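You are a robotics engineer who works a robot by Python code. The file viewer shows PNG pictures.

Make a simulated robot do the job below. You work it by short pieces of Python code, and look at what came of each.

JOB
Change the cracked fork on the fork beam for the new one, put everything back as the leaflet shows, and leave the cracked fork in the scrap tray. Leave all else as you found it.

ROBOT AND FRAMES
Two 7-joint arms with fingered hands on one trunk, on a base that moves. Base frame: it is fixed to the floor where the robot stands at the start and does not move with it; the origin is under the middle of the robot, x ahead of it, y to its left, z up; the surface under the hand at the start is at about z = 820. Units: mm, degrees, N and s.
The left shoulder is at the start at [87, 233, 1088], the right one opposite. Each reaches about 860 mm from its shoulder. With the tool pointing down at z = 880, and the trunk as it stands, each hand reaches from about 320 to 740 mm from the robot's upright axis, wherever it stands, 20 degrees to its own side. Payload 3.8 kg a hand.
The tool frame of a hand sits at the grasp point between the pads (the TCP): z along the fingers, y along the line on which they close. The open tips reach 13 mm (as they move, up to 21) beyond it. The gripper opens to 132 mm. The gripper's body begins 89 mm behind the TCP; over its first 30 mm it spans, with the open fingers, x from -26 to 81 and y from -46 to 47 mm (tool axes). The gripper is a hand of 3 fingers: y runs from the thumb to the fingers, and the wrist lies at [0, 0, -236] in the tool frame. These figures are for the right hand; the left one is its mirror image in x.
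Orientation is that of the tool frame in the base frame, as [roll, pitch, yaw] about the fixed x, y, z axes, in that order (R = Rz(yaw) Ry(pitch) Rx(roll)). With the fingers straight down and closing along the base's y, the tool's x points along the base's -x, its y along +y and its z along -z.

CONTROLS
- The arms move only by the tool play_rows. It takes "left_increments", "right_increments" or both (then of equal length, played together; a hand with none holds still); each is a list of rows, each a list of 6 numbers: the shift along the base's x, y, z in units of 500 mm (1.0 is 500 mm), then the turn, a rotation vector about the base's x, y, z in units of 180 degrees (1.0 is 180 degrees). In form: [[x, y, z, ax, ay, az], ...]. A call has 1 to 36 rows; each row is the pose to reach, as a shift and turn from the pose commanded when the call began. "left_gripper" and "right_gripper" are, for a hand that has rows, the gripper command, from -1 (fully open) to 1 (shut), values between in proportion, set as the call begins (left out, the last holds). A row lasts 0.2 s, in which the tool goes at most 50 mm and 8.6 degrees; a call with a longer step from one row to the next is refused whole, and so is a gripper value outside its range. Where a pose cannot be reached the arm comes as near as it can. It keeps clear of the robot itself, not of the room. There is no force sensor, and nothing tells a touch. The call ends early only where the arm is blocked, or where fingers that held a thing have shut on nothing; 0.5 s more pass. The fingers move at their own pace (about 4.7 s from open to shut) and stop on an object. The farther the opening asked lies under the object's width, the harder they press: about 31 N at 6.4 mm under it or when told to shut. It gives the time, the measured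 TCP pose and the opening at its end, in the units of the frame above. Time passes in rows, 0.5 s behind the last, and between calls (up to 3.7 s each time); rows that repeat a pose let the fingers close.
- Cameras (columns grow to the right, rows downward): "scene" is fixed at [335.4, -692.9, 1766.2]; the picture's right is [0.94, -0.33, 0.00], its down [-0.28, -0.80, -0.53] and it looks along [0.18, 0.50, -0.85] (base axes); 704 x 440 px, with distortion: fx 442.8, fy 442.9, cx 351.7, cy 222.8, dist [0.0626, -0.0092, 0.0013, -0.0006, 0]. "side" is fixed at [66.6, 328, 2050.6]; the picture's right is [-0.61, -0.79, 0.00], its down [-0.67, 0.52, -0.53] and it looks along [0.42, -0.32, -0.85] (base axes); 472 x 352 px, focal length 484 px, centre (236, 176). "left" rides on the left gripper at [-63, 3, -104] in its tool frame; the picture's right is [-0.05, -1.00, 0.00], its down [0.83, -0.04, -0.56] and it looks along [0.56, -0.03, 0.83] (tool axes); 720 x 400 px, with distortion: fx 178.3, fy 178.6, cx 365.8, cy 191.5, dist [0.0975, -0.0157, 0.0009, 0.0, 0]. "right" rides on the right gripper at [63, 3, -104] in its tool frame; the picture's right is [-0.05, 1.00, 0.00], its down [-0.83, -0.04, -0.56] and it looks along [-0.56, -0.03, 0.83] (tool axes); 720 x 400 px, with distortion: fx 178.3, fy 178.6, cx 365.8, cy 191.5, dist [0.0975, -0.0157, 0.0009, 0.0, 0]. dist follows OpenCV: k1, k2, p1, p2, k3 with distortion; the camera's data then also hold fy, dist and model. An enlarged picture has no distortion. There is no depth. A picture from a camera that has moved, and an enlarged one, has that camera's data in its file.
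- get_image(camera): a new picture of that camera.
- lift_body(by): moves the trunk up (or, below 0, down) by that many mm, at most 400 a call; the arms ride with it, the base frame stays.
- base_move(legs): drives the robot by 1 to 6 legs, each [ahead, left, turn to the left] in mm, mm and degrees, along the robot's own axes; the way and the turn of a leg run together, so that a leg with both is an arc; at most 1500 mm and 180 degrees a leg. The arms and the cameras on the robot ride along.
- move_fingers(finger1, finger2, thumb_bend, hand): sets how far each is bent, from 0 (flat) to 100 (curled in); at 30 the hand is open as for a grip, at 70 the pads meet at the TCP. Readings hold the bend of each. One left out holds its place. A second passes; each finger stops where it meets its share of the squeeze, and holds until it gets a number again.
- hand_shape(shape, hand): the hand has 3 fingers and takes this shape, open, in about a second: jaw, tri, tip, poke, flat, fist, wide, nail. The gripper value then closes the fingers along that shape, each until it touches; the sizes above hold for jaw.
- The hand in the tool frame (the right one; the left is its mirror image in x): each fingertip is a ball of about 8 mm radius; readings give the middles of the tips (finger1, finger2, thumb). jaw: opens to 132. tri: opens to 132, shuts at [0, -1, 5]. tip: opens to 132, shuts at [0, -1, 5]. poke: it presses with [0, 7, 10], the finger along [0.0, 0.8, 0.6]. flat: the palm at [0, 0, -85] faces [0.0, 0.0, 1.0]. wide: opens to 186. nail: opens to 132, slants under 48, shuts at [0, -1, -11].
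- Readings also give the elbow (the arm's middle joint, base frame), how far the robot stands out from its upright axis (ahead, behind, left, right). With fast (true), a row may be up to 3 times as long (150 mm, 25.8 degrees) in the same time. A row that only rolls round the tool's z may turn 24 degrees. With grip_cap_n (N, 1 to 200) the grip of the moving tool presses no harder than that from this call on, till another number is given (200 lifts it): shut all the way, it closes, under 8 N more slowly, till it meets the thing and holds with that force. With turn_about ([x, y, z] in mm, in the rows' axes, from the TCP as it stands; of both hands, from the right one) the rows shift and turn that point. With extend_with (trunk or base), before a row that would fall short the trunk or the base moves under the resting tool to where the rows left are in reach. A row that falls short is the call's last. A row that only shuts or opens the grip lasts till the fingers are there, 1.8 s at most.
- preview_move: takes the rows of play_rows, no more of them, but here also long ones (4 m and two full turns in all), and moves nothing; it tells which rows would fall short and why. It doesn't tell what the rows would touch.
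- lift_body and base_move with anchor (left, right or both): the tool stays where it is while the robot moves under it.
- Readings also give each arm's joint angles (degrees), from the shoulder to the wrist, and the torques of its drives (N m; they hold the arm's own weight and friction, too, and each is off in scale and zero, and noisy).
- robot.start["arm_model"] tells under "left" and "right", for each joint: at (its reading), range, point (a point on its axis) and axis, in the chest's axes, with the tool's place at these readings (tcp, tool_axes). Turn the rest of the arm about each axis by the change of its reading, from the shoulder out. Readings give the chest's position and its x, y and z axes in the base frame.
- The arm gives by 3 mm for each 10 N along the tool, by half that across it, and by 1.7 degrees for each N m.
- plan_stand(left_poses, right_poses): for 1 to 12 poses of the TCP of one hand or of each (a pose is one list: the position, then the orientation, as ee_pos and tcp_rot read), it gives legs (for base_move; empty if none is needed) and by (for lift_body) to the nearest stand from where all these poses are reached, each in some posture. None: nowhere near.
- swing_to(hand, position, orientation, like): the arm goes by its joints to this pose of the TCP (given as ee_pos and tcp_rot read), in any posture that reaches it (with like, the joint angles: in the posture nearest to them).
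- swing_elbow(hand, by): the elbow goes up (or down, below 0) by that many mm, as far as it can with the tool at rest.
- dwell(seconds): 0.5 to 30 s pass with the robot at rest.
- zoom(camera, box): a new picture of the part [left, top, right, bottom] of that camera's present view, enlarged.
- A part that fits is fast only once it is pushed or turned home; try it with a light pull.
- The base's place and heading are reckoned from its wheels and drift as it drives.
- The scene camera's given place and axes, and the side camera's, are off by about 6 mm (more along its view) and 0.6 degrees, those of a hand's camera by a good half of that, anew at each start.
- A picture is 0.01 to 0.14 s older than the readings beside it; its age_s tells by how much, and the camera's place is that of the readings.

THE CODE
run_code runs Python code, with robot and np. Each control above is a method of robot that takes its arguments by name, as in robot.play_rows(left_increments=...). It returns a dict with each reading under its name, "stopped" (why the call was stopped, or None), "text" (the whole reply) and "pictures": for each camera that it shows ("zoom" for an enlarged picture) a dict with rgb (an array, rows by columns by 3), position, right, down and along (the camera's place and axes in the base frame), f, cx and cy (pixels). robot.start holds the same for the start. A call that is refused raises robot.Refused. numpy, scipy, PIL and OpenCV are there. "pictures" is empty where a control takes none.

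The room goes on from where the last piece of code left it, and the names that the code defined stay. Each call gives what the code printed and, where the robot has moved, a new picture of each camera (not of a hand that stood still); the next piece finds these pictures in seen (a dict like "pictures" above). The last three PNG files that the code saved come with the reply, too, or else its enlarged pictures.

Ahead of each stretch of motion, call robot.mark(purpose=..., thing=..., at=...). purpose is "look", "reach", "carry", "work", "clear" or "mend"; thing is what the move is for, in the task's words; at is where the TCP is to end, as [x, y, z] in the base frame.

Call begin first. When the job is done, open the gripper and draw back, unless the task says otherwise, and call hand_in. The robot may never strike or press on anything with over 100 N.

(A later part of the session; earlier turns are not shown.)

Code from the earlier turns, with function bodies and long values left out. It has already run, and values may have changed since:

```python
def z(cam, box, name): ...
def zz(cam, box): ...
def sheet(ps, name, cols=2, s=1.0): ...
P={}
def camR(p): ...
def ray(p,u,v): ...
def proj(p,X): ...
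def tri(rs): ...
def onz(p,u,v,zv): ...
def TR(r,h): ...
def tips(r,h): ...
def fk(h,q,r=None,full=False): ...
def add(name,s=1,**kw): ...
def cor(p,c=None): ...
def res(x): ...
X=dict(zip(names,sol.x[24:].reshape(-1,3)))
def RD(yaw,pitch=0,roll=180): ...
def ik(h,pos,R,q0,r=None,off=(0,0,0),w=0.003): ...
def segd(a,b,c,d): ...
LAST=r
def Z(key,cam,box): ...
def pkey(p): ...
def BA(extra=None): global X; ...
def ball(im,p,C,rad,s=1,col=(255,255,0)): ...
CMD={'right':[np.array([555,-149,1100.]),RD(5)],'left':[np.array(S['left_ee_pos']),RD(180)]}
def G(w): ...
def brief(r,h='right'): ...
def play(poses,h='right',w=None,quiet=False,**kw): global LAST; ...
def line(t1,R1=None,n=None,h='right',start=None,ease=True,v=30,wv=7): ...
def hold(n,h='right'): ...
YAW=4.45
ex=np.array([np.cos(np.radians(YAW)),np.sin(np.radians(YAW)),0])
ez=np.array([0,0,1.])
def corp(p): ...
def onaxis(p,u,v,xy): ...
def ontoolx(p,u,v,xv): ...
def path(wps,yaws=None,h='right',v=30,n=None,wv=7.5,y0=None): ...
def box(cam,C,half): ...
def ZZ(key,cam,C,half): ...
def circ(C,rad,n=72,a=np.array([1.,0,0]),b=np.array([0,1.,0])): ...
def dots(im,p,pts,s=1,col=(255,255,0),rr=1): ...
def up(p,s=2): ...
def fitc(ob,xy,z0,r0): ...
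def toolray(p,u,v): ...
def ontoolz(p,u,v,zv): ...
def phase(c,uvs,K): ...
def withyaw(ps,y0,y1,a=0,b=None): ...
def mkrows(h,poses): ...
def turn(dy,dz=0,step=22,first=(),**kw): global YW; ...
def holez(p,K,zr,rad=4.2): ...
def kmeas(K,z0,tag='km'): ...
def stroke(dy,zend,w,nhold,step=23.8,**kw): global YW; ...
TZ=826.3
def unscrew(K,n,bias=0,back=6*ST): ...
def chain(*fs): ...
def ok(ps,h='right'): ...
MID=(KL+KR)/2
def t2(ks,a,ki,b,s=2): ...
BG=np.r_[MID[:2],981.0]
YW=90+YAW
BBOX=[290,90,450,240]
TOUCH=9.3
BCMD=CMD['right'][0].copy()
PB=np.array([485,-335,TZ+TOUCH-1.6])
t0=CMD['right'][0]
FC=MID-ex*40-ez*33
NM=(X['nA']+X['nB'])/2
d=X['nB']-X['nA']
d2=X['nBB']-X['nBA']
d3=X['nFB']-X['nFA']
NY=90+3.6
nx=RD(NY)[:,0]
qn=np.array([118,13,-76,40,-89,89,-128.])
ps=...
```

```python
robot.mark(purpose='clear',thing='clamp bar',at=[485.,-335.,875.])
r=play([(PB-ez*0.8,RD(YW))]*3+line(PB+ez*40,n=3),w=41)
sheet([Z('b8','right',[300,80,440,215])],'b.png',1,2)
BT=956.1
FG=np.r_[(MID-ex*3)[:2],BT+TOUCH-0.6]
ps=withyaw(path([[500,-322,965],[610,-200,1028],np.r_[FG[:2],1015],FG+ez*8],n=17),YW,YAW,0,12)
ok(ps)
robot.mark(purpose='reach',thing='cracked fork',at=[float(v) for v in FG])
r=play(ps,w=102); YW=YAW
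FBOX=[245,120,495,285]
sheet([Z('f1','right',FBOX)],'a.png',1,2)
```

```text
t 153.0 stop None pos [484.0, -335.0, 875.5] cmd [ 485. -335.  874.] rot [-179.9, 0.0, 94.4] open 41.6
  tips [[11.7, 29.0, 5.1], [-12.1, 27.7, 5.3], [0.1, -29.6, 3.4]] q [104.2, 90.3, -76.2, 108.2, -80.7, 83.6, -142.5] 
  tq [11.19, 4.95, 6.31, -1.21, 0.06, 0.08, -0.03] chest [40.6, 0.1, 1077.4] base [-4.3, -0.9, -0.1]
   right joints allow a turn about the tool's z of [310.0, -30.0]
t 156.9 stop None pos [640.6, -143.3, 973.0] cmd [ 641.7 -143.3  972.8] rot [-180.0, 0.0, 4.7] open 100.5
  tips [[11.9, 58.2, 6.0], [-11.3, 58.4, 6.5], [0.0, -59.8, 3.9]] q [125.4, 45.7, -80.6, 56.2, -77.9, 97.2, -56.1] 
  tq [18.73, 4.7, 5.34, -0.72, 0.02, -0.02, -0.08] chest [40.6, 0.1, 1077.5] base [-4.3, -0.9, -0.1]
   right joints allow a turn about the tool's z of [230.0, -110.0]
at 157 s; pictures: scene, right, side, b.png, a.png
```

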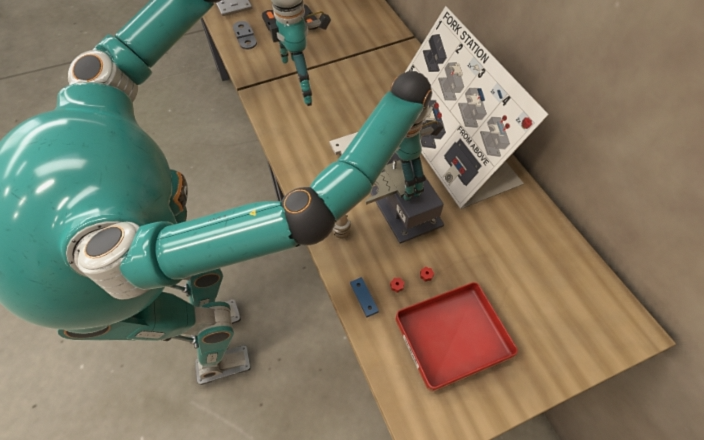

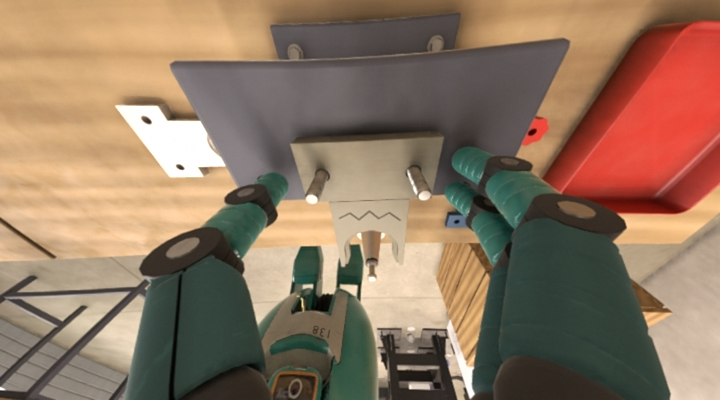

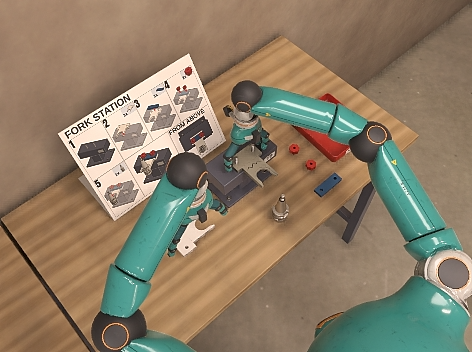

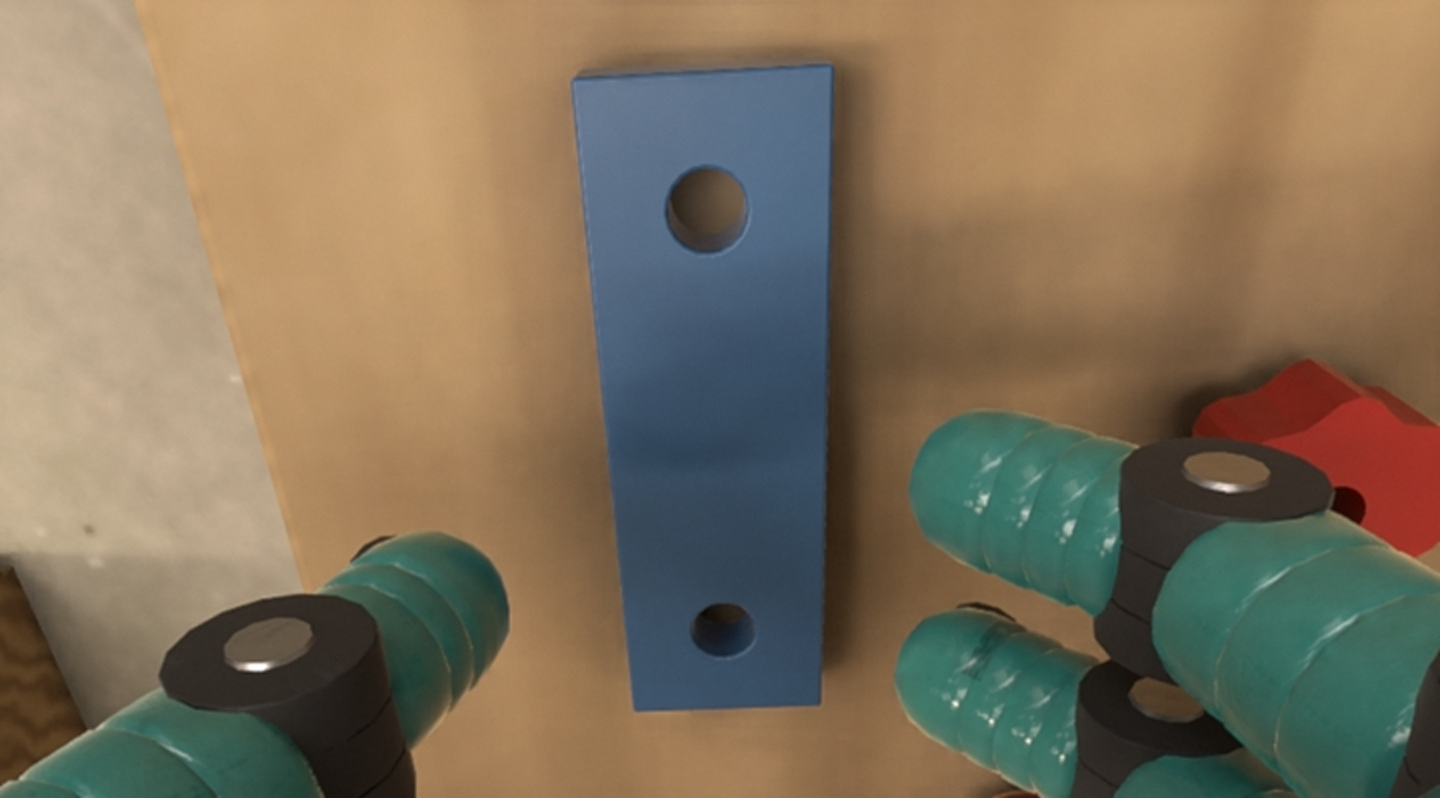

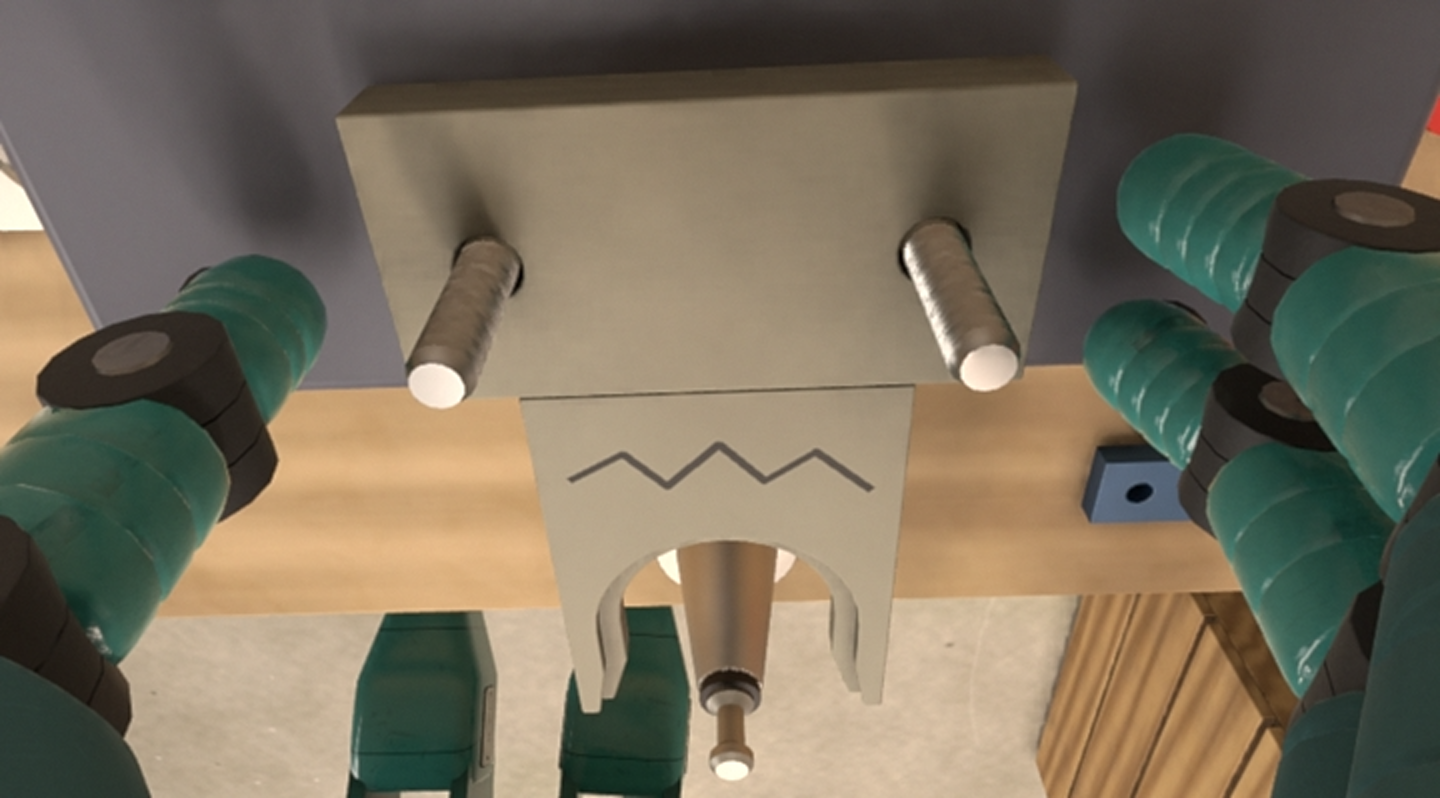

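```python
FG2=FG+[0.6,0,0.6]
r=play(line(FG2,n=2))
r=play(hold(4),w=0,grip_cap_n=16)
Z('f2','right',FBOX)
robot.mark(purpose='carry',thing='cracked fork',at=[668.,-480.,839.])
r=play(line(FG2+ez*15,n=4,ease=False))
Z('f3','right',FBOX)
sheet([P['f2'],P['f3']],'a.png',1,2)
sheet([ZZ('f3s','scene',FC,65),ZZ('f3i','side',FC,65)],'c.png',2,1.3)
```

```text
t 157.5 stop None pos [642.3, -144.0, 966.0] cmd [ 642.3 -143.3  965.4] rot [-180.0, 0.0, 4.8] open 100.5
  tips [[11.9, 58.2, 6.0], [-11.3, 58.4, 6.5], [0.0, -59.8, 3.9]] q [124.7, 45.7, -80.6, 56.4, -78.2, 96.6, -56.1] 
  tq [18.7, 3.94, 5.59, -1.11, -0.05, -0.03, -0.05] chest [40.6, 0.1, 1077.4] base [-4.3, -0.9, -0.1]
   right joints allow a turn about the tool's z of [230.0, -110.0]
t 159.5 stop None pos [642.3, -144.1, 965.8] cmd [ 642.3 -143.3  965.4] rot [-180.0, 0.0, 4.8] open 82.4
  tips [[11.6, 48.7, 5.7], [-11.7, 49.6, 4.8], [0.8, -53.1, 3.9]] q [124.7, 45.7, -80.6, 56.5, -78.2, 96.6, -56.1] 
  tq [18.94, 4.89, 5.67, -0.65, 0.05, -0.07, -0.04] chest [40.6, -0.0, 1077.4] base [-4.3, -0.9, -0.1]
   right joints allow a turn about the tool's z of [230.0, -110.0]
t 160.7 stop None pos [642.9, -143.6, 980.9] cmd [ 642.3 -143.3  980.4] rot [-180.0, 0.0, 4.7] open 81.7
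  tips [[11.6, 48.7, 5.7], [-11.7, 49.6, 4.8], [0.8, -53.1, 3.9]] q [126.0, 45.3, -80.3, 54.9, -77.9, 98.1, -56.8] 
  tq [19.77, 3.72, 5.62, -1.04, 0.12, -0.05, -0.06] chest [40.6, 0.1, 1077.5] base [-4.3, -0.9, -0.1]
   right joints allow a turn about the tool's z of [230.0, -110.0]
at 161 s; pictures: scene, right, side, a.png, c.png
```

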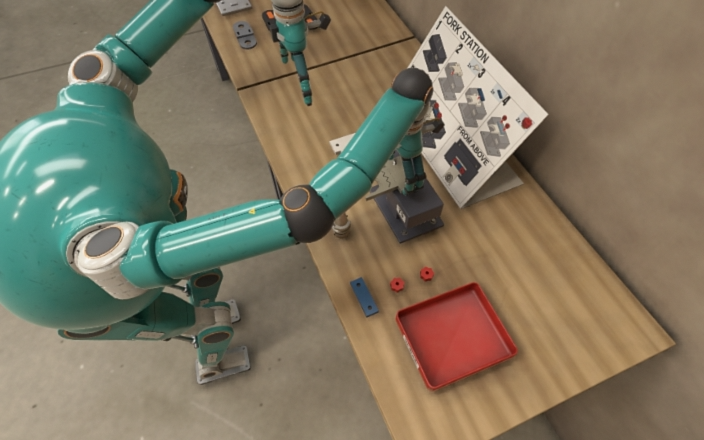

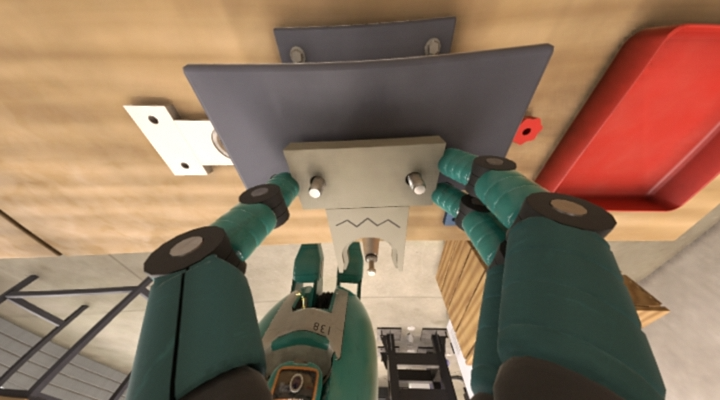

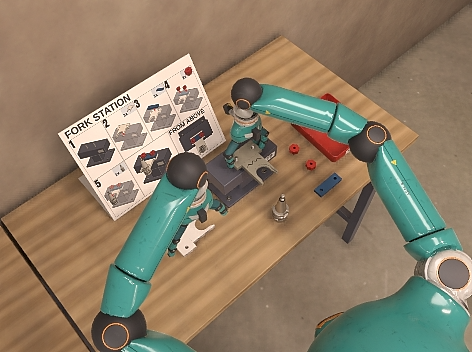

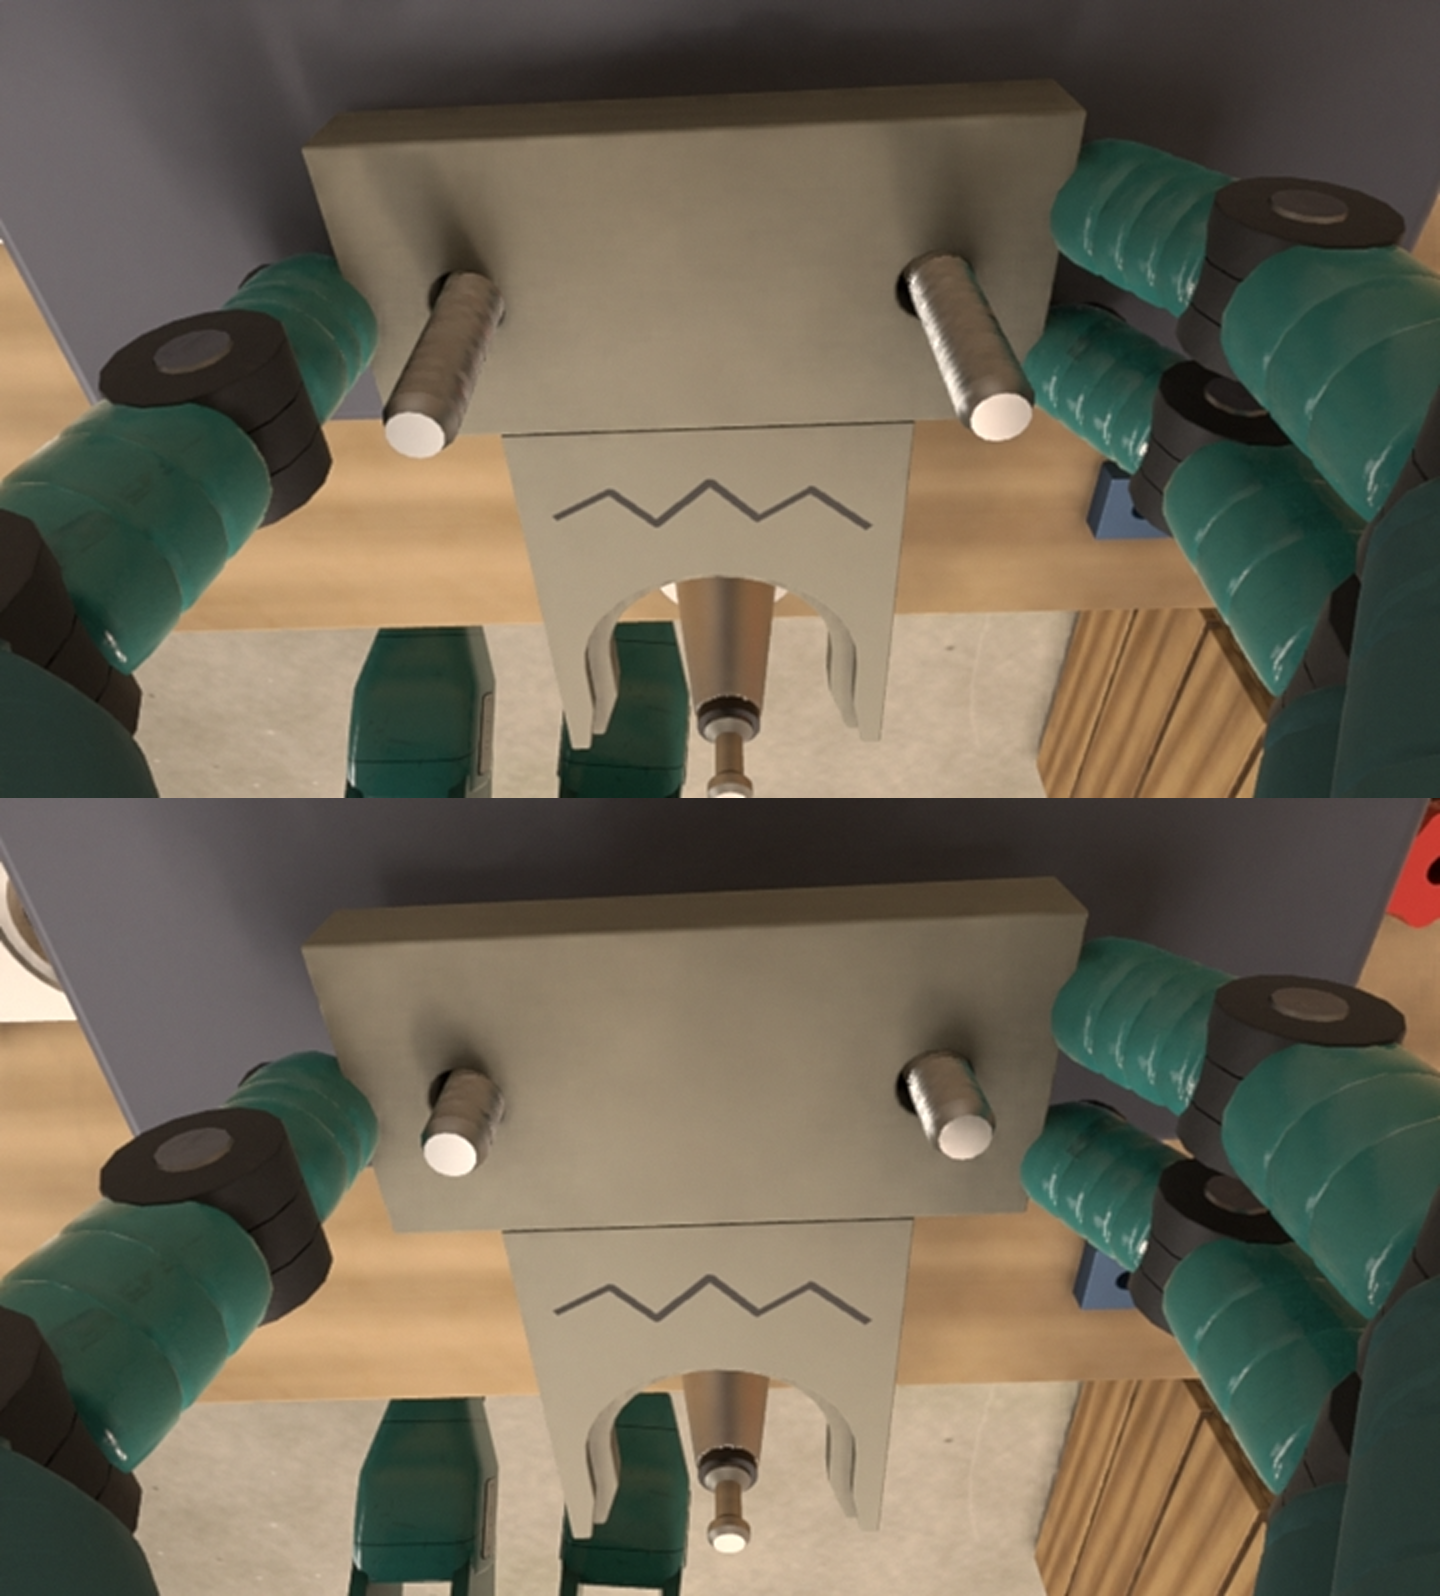

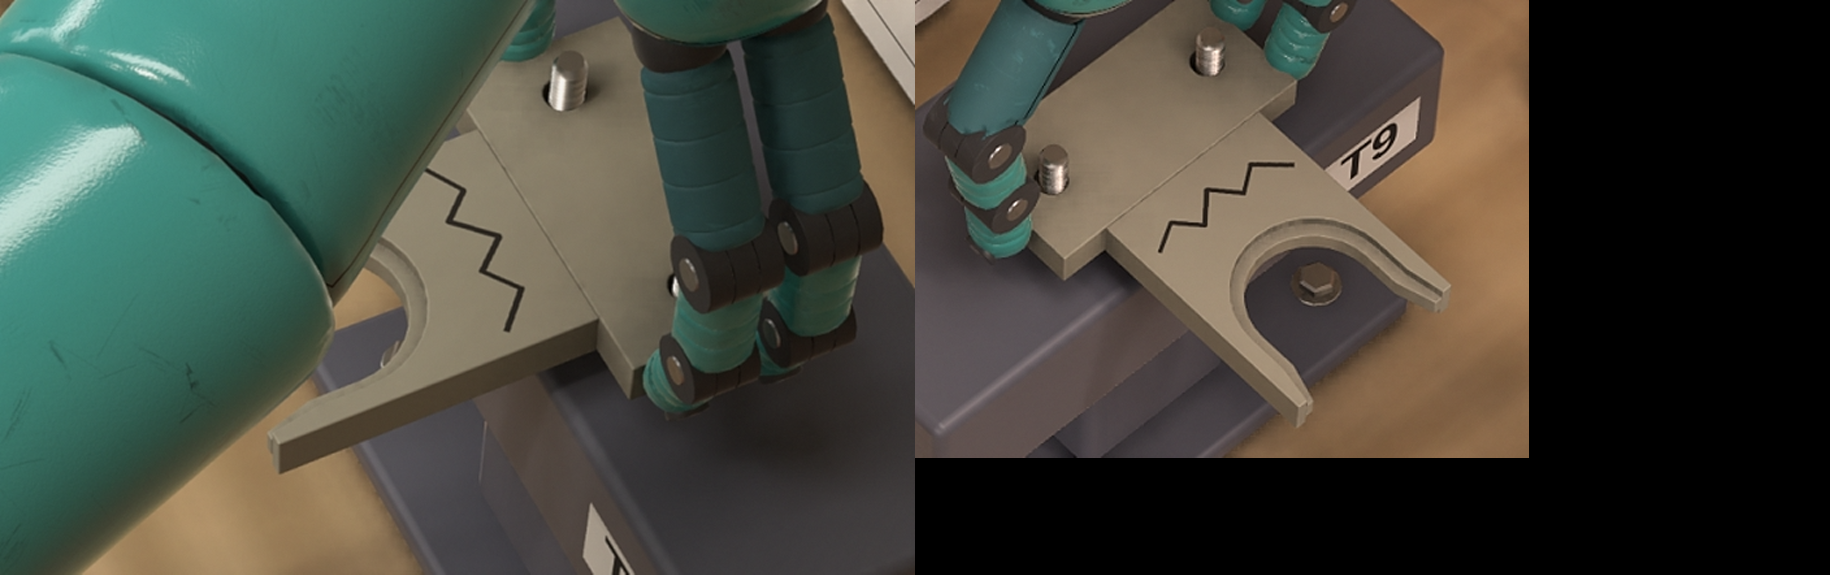

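```python
sheet([ZZ('t0s','scene',[635,-480,840],125),ZZ('t0i','side',[635,-480,840],125)],'a.png',1,2)
for p in ([650,-478,838],[665,-478,838],[650,-478,900]):
    print(ik('right',np.array(p,float),RD(4),np.array([102,67,-72,42,-86,89,-97.]),LAST))
```

```text
(array([ 102.7,   61.3,  -72.5,   31.1,  -86.6,   88.4, -101.2]), np.float64(0.00018978945614417695))
(array([ 107.7,   51.7,  -88.9,   10.9,  -73.1,   87.2, -111.4]), np.float64(3.236161927530919))
(array([ 109.3,   61.9,  -73.2,   28.7,  -87.8,   94.5, -102.4]), np.float64(0.0002803182451597254))
at 161 s; pictures: a.png
```

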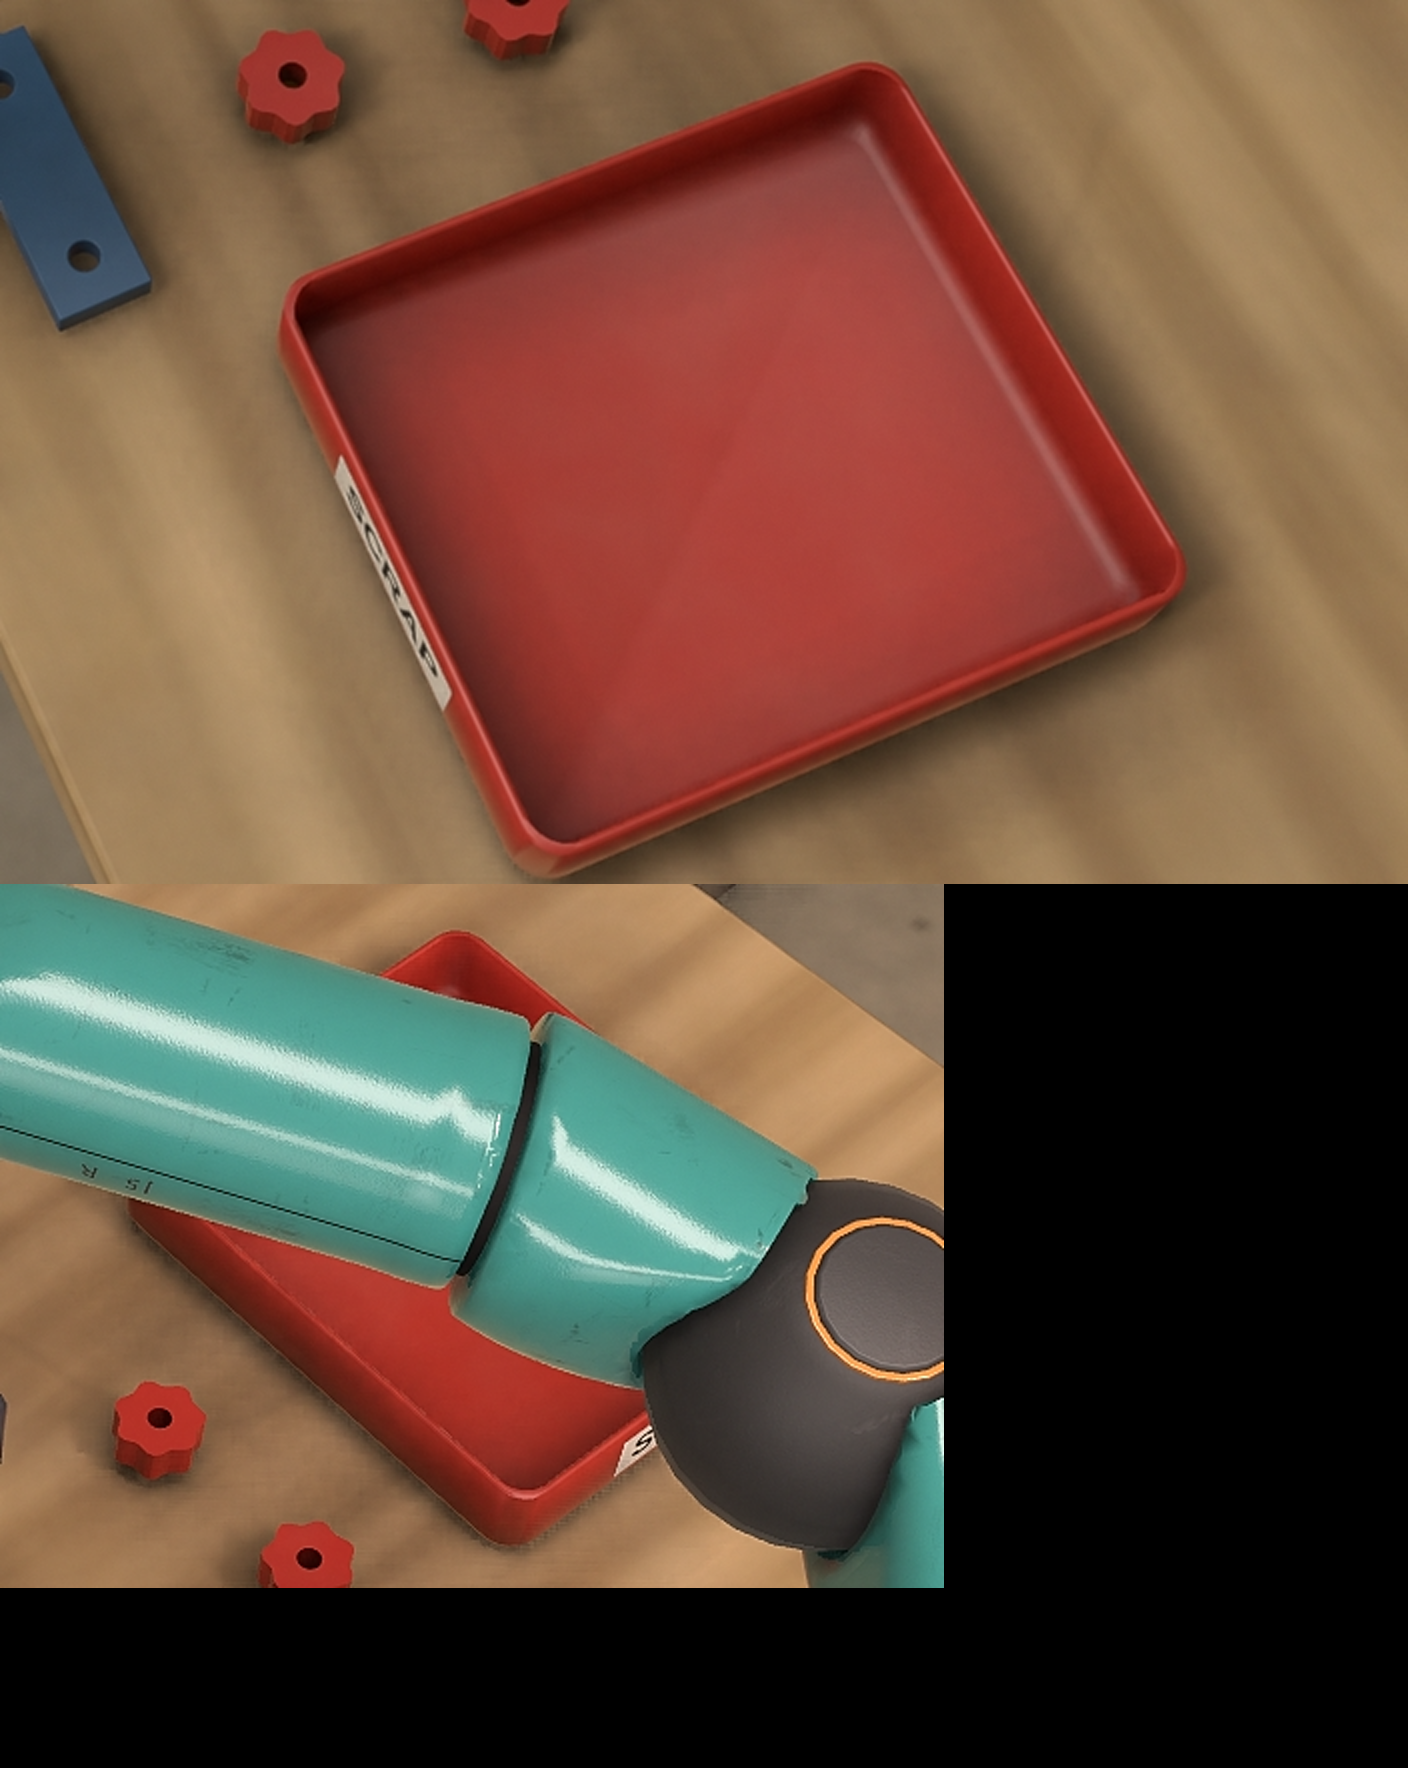

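```python
print(t2('t0s',(295,287),'t0i',(520,1494-884)),t2('t0s',(1177,581),'t0i',(456,933-884)))
c=cor(P['t0s'])
for uv in [(310,277),(855,68),(898,84),(1178,555),(1160,594),(570,845),(527,828),(295,312)]: print(onz(c,uv[0]/2,uv[1]/2,856))
print('knob L',t2('t0s',(292.5,75),'t0i',(309,1558.5-884)))
print('knob R',tri([ray(cor(P['k6s']),(1409.5-936)/1.3,284/1.3),ray(cor(P['t0i']),159.5/2,(1417.5-884)/2),ray(cor(P['k6']),454.5/1.3,336/1.3)]))
print('floor',onaxis(c,862/2,135/2,[722,-402]),onaxis(c,1122/2,583/2,[729,-552]))
```

```text
(array([ 537.5, -403.4,  861.9]), [0.7, 0.7]) (array([ 732.6, -560.1,  858.8]), [1.1, 1.1])
[ 544.7 -400.1  856. ]
[ 721.8 -394.9  856. ]
[ 731.3 -403.7  856. ]
[ 736.6 -553.8  856. ]
[ 726.5 -561.5  856. ]
[ 547.8 -566.7  856. ]
[ 539.  -559.1  856. ]
[ 536.6 -408.2  856. ]
knob L (array([ 566.3, -337.4,  848. ]), [0.0, 0.0])
knob R (array([ 640.3, -336. ,  848.8]), [0.1, 0.4, 0.4])
floor [ 725.1 -406.2  828.4] [ 728.9 -551.6  830.8]
at 161 s; pictures: none, as the robot has not moved
```

```python
PF=np.array([652,-480,838.3])
t0=CMD['right'][0]
ps=chain(lambda:line(t0+[0,-0.7,5],n=1,ease=False),lambda:line(t0+[0,-0.7,30],n=4,ease=False),lambda:withyaw(path([t0+[-3,-25,42],[628,-320,1000],[644,-465,915],[652,-480,882],PF+ez*6],n=16),YW,2),lambda:line(PF,n=2,ease=False))
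ok(ps)
robot.mark(purpose='carry',thing='cracked fork',at=[float(v) for v in PF])
r=play(ps); YW=2
sheet([Z('f4','right',FBOX),ZZ('f4s','scene',[635,-480,840],125),ZZ('f4i','side',[635,-480,840],125)],'a.png',2,1.3)
sheet([ZZ('s3s','scene',MID-ez*25,50),ZZ('s3i','side',MID-ez*25,50)],'b.png',2,1.3)
```

```text
t 165.5 stop None pos [651.7, -479.7, 840.2] cmd [ 652.  -480.   838.3] rot [-179.9, 0.1, 1.9] open 81.8
  tips [[11.6, 48.7, 5.7], [-11.7, 49.6, 4.8], [0.8, -53.1, 3.9]] q [106.1, 60.6, -82.3, 28.2, -78.9, 86.9, -100.9] 
  tq [15.9, 5.88, 3.32, -1.14, 0.04, -0.12, -0.08] chest [42.3, -0.8, 1075.4] base [-4.3, -0.9, -0.1]
   right joints allow a turn about the tool's z of [270.0, -70.0]
at 166 s; pictures: scene, right, side, a.png, b.png
```

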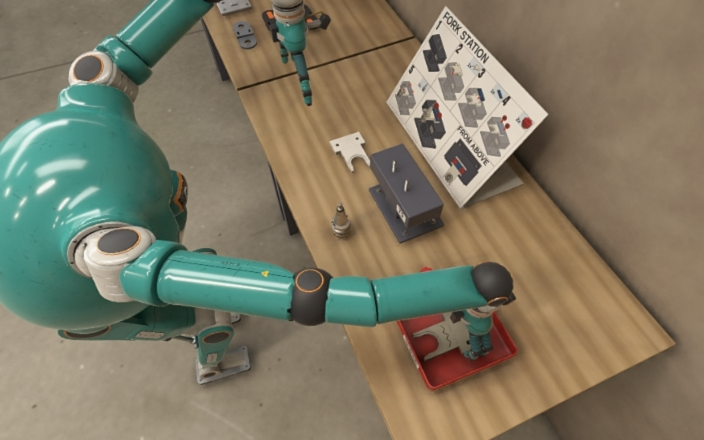

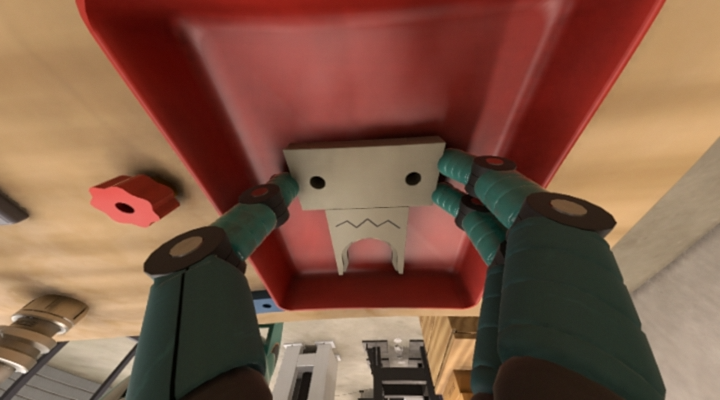

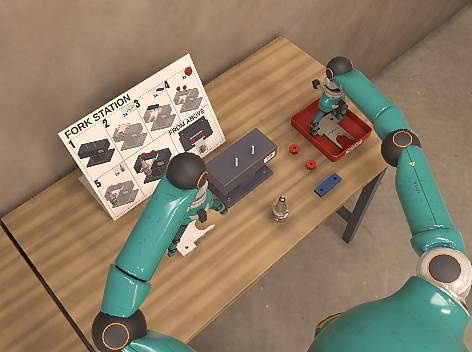

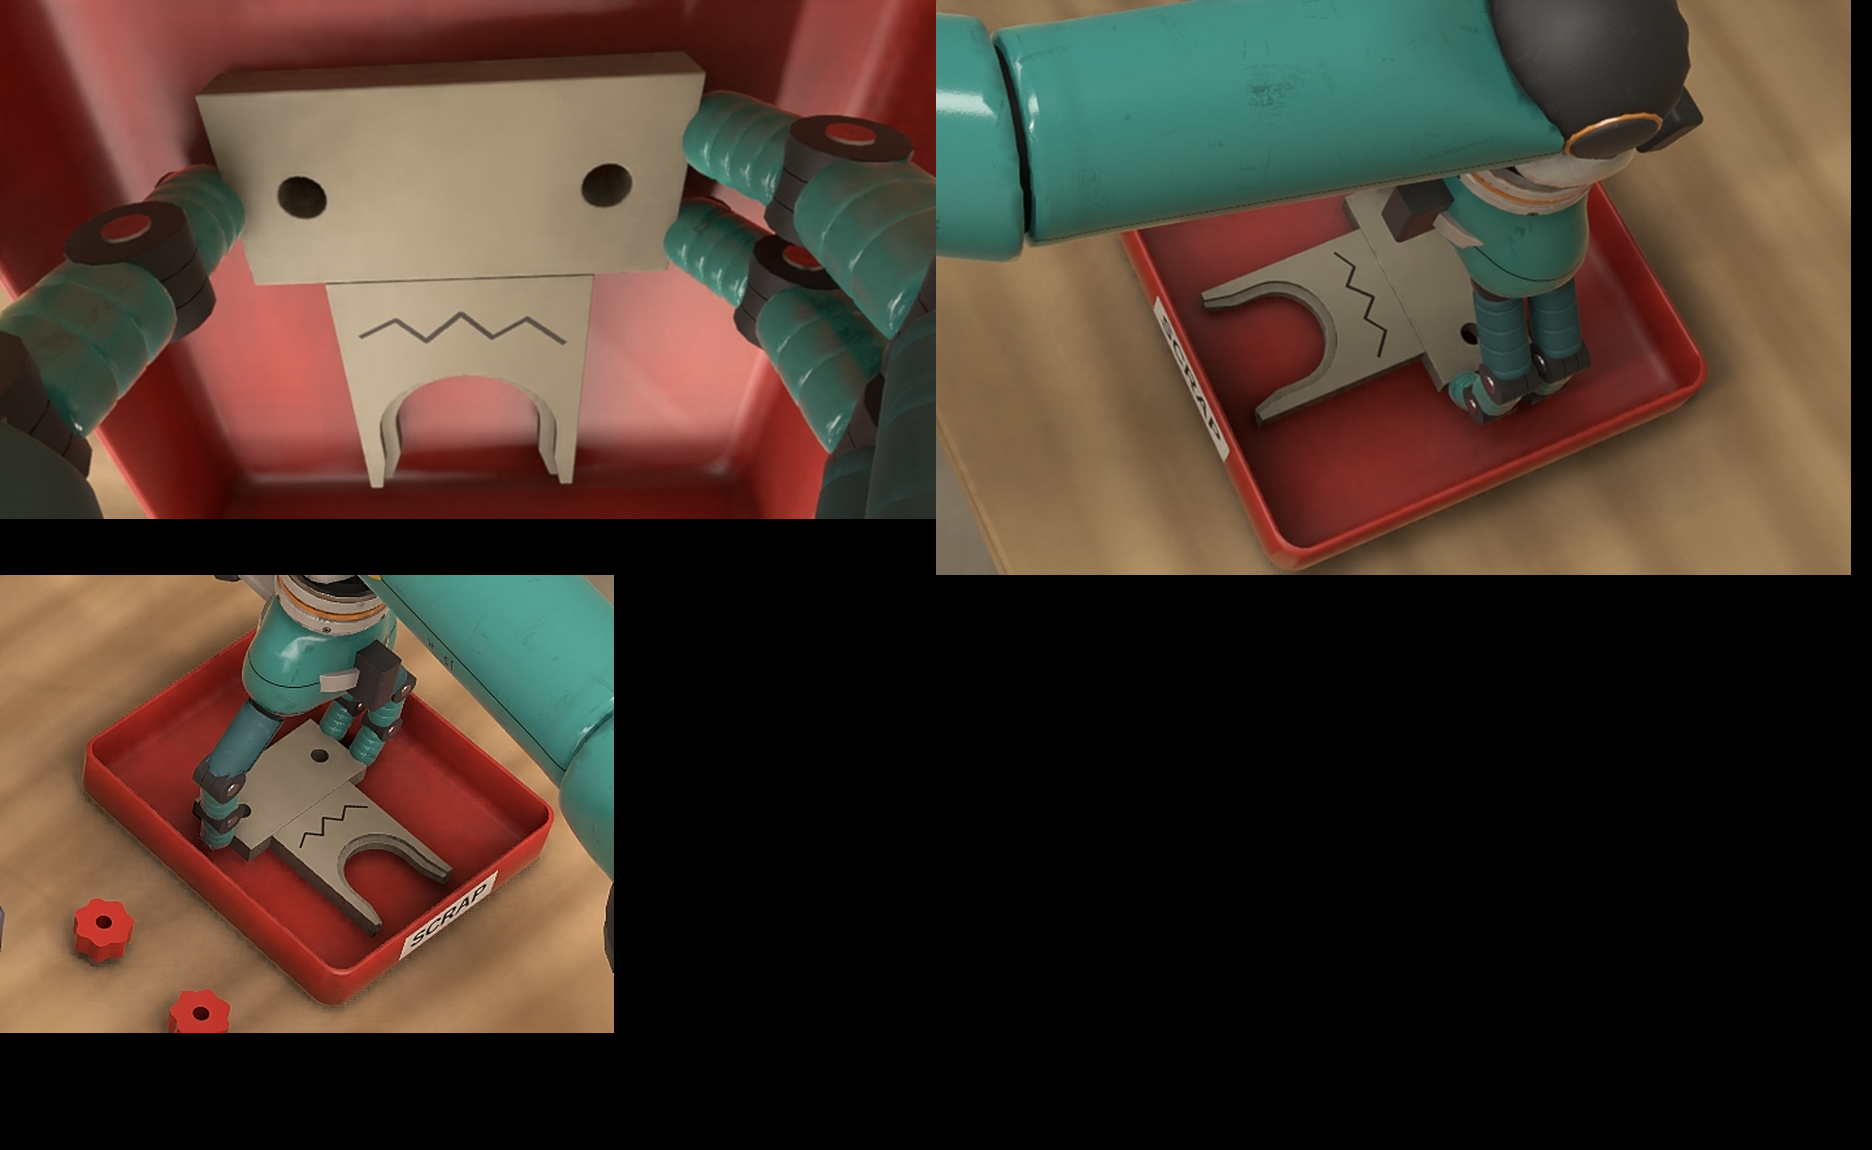

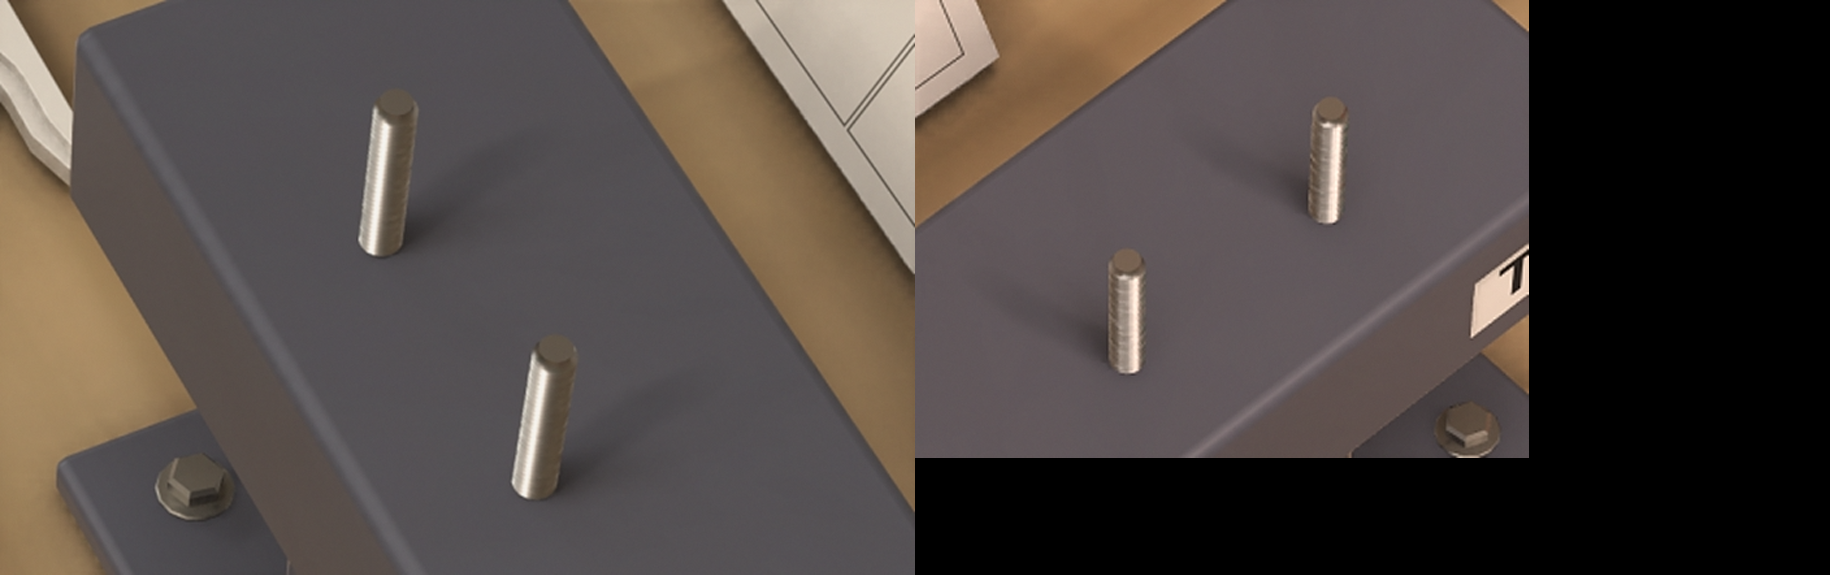

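```python
robot.mark(purpose='clear',thing='cracked fork',at=[650.,-480.,888.])
r=play([(PF-ez*0.5,RD(YW))]*3+line(PF+[-2,0,50],n=3),w=97)
NG=np.r_[(NM-nx*3)[:2],837.2-11+9.7-0.5]
ps=withyaw(path([[625,-420,965],[585,-250,1030],[578,-70,1025],[590,50,960],[602,103,900],NG+ez*24],n=25),YW,NY,2,21)
lp=line([450,330,1083],h='left',n=11); lp+=[lp[-1]]*(len(ps)-len(lp))
pv=robot.preview_move(right_increments=mkrows('right',ps),left_increments=mkrows('left',lp))['text']; print(len(ps),pv)
assert pv.startswith('every')
robot.mark(purpose='reach',thing='new fork',at=[float(v) for v in NG])
r=play(ps,w=103,left_increments=mkrows('left',lp)); YW=NY; CMD['left']=list(lp[-1])
sheet([Z('n1','right',[255,100,485,265])],'a.png',1,2)
sheet([ZZ('n1s','scene',NM-nx*35,70),ZZ('n1i','side',NM-nx*35,70)],'b.png',2,1.3)
```

```text
t 167.9 stop None pos [649.5, -479.2, 888.3] cmd [ 650.  -480.   888.3] rot [180.0, 0.1, 1.9] open 97.1
  tips [[12.2, 56.6, 5.3], [-12.1, 57.4, 5.6], [-0.5, -58.1, 3.7]] q [111.0, 62.1, -82.5, 28.6, -80.0, 91.6, -100.7] 
  tq [16.48, 5.53, 3.16, -1.24, -0.06, 0.1, -0.05] chest [42.3, -0.7, 1075.4] base [-4.3, -0.9, -0.1]
   right joints allow a turn about the tool's z of [270.0, -70.0]
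25 every row is in reach
left fingertips at the last pose, as now bent (base frame): [[462.0, 403.0, 1078.0], [438.0, 403.0, 1078.0], [450.0, 254.0, 1079.0]]
right fingertips at the last pose, as now bent (base frame): [[661.0, 124.0, 855.0], [662.0, 100.0, 855.0], [547.0, 104.0, 856.0]]
t 173.2 stop None pos [604.8, 107.5, 859.4] cmd [604.4 108.  859.4] rot [179.9, -0.1, 93.7] open 100.6
  tips [[12.0, 58.7, 5.1], [-12.1, 59.8, 4.6], [0.5, -60.0, 4.5]] q [123.6, 4.0, -79.9, 23.5, -83.4, 89.3, -138.3] 
  tq [19.44, 6.12, 2.9, -0.27, -0.05, -0.05, 0.01] chest [41.4, 0.5, 1076.4] base [-4.3, -0.9, -0.1]
   left joints allow a turn about the tool's z of [120.0, -220.0]
   right joints allow a turn about the tool's z of [320.0, -30.0]
at 173 s; pictures: scene, right, left, side, a.png, b.png
```

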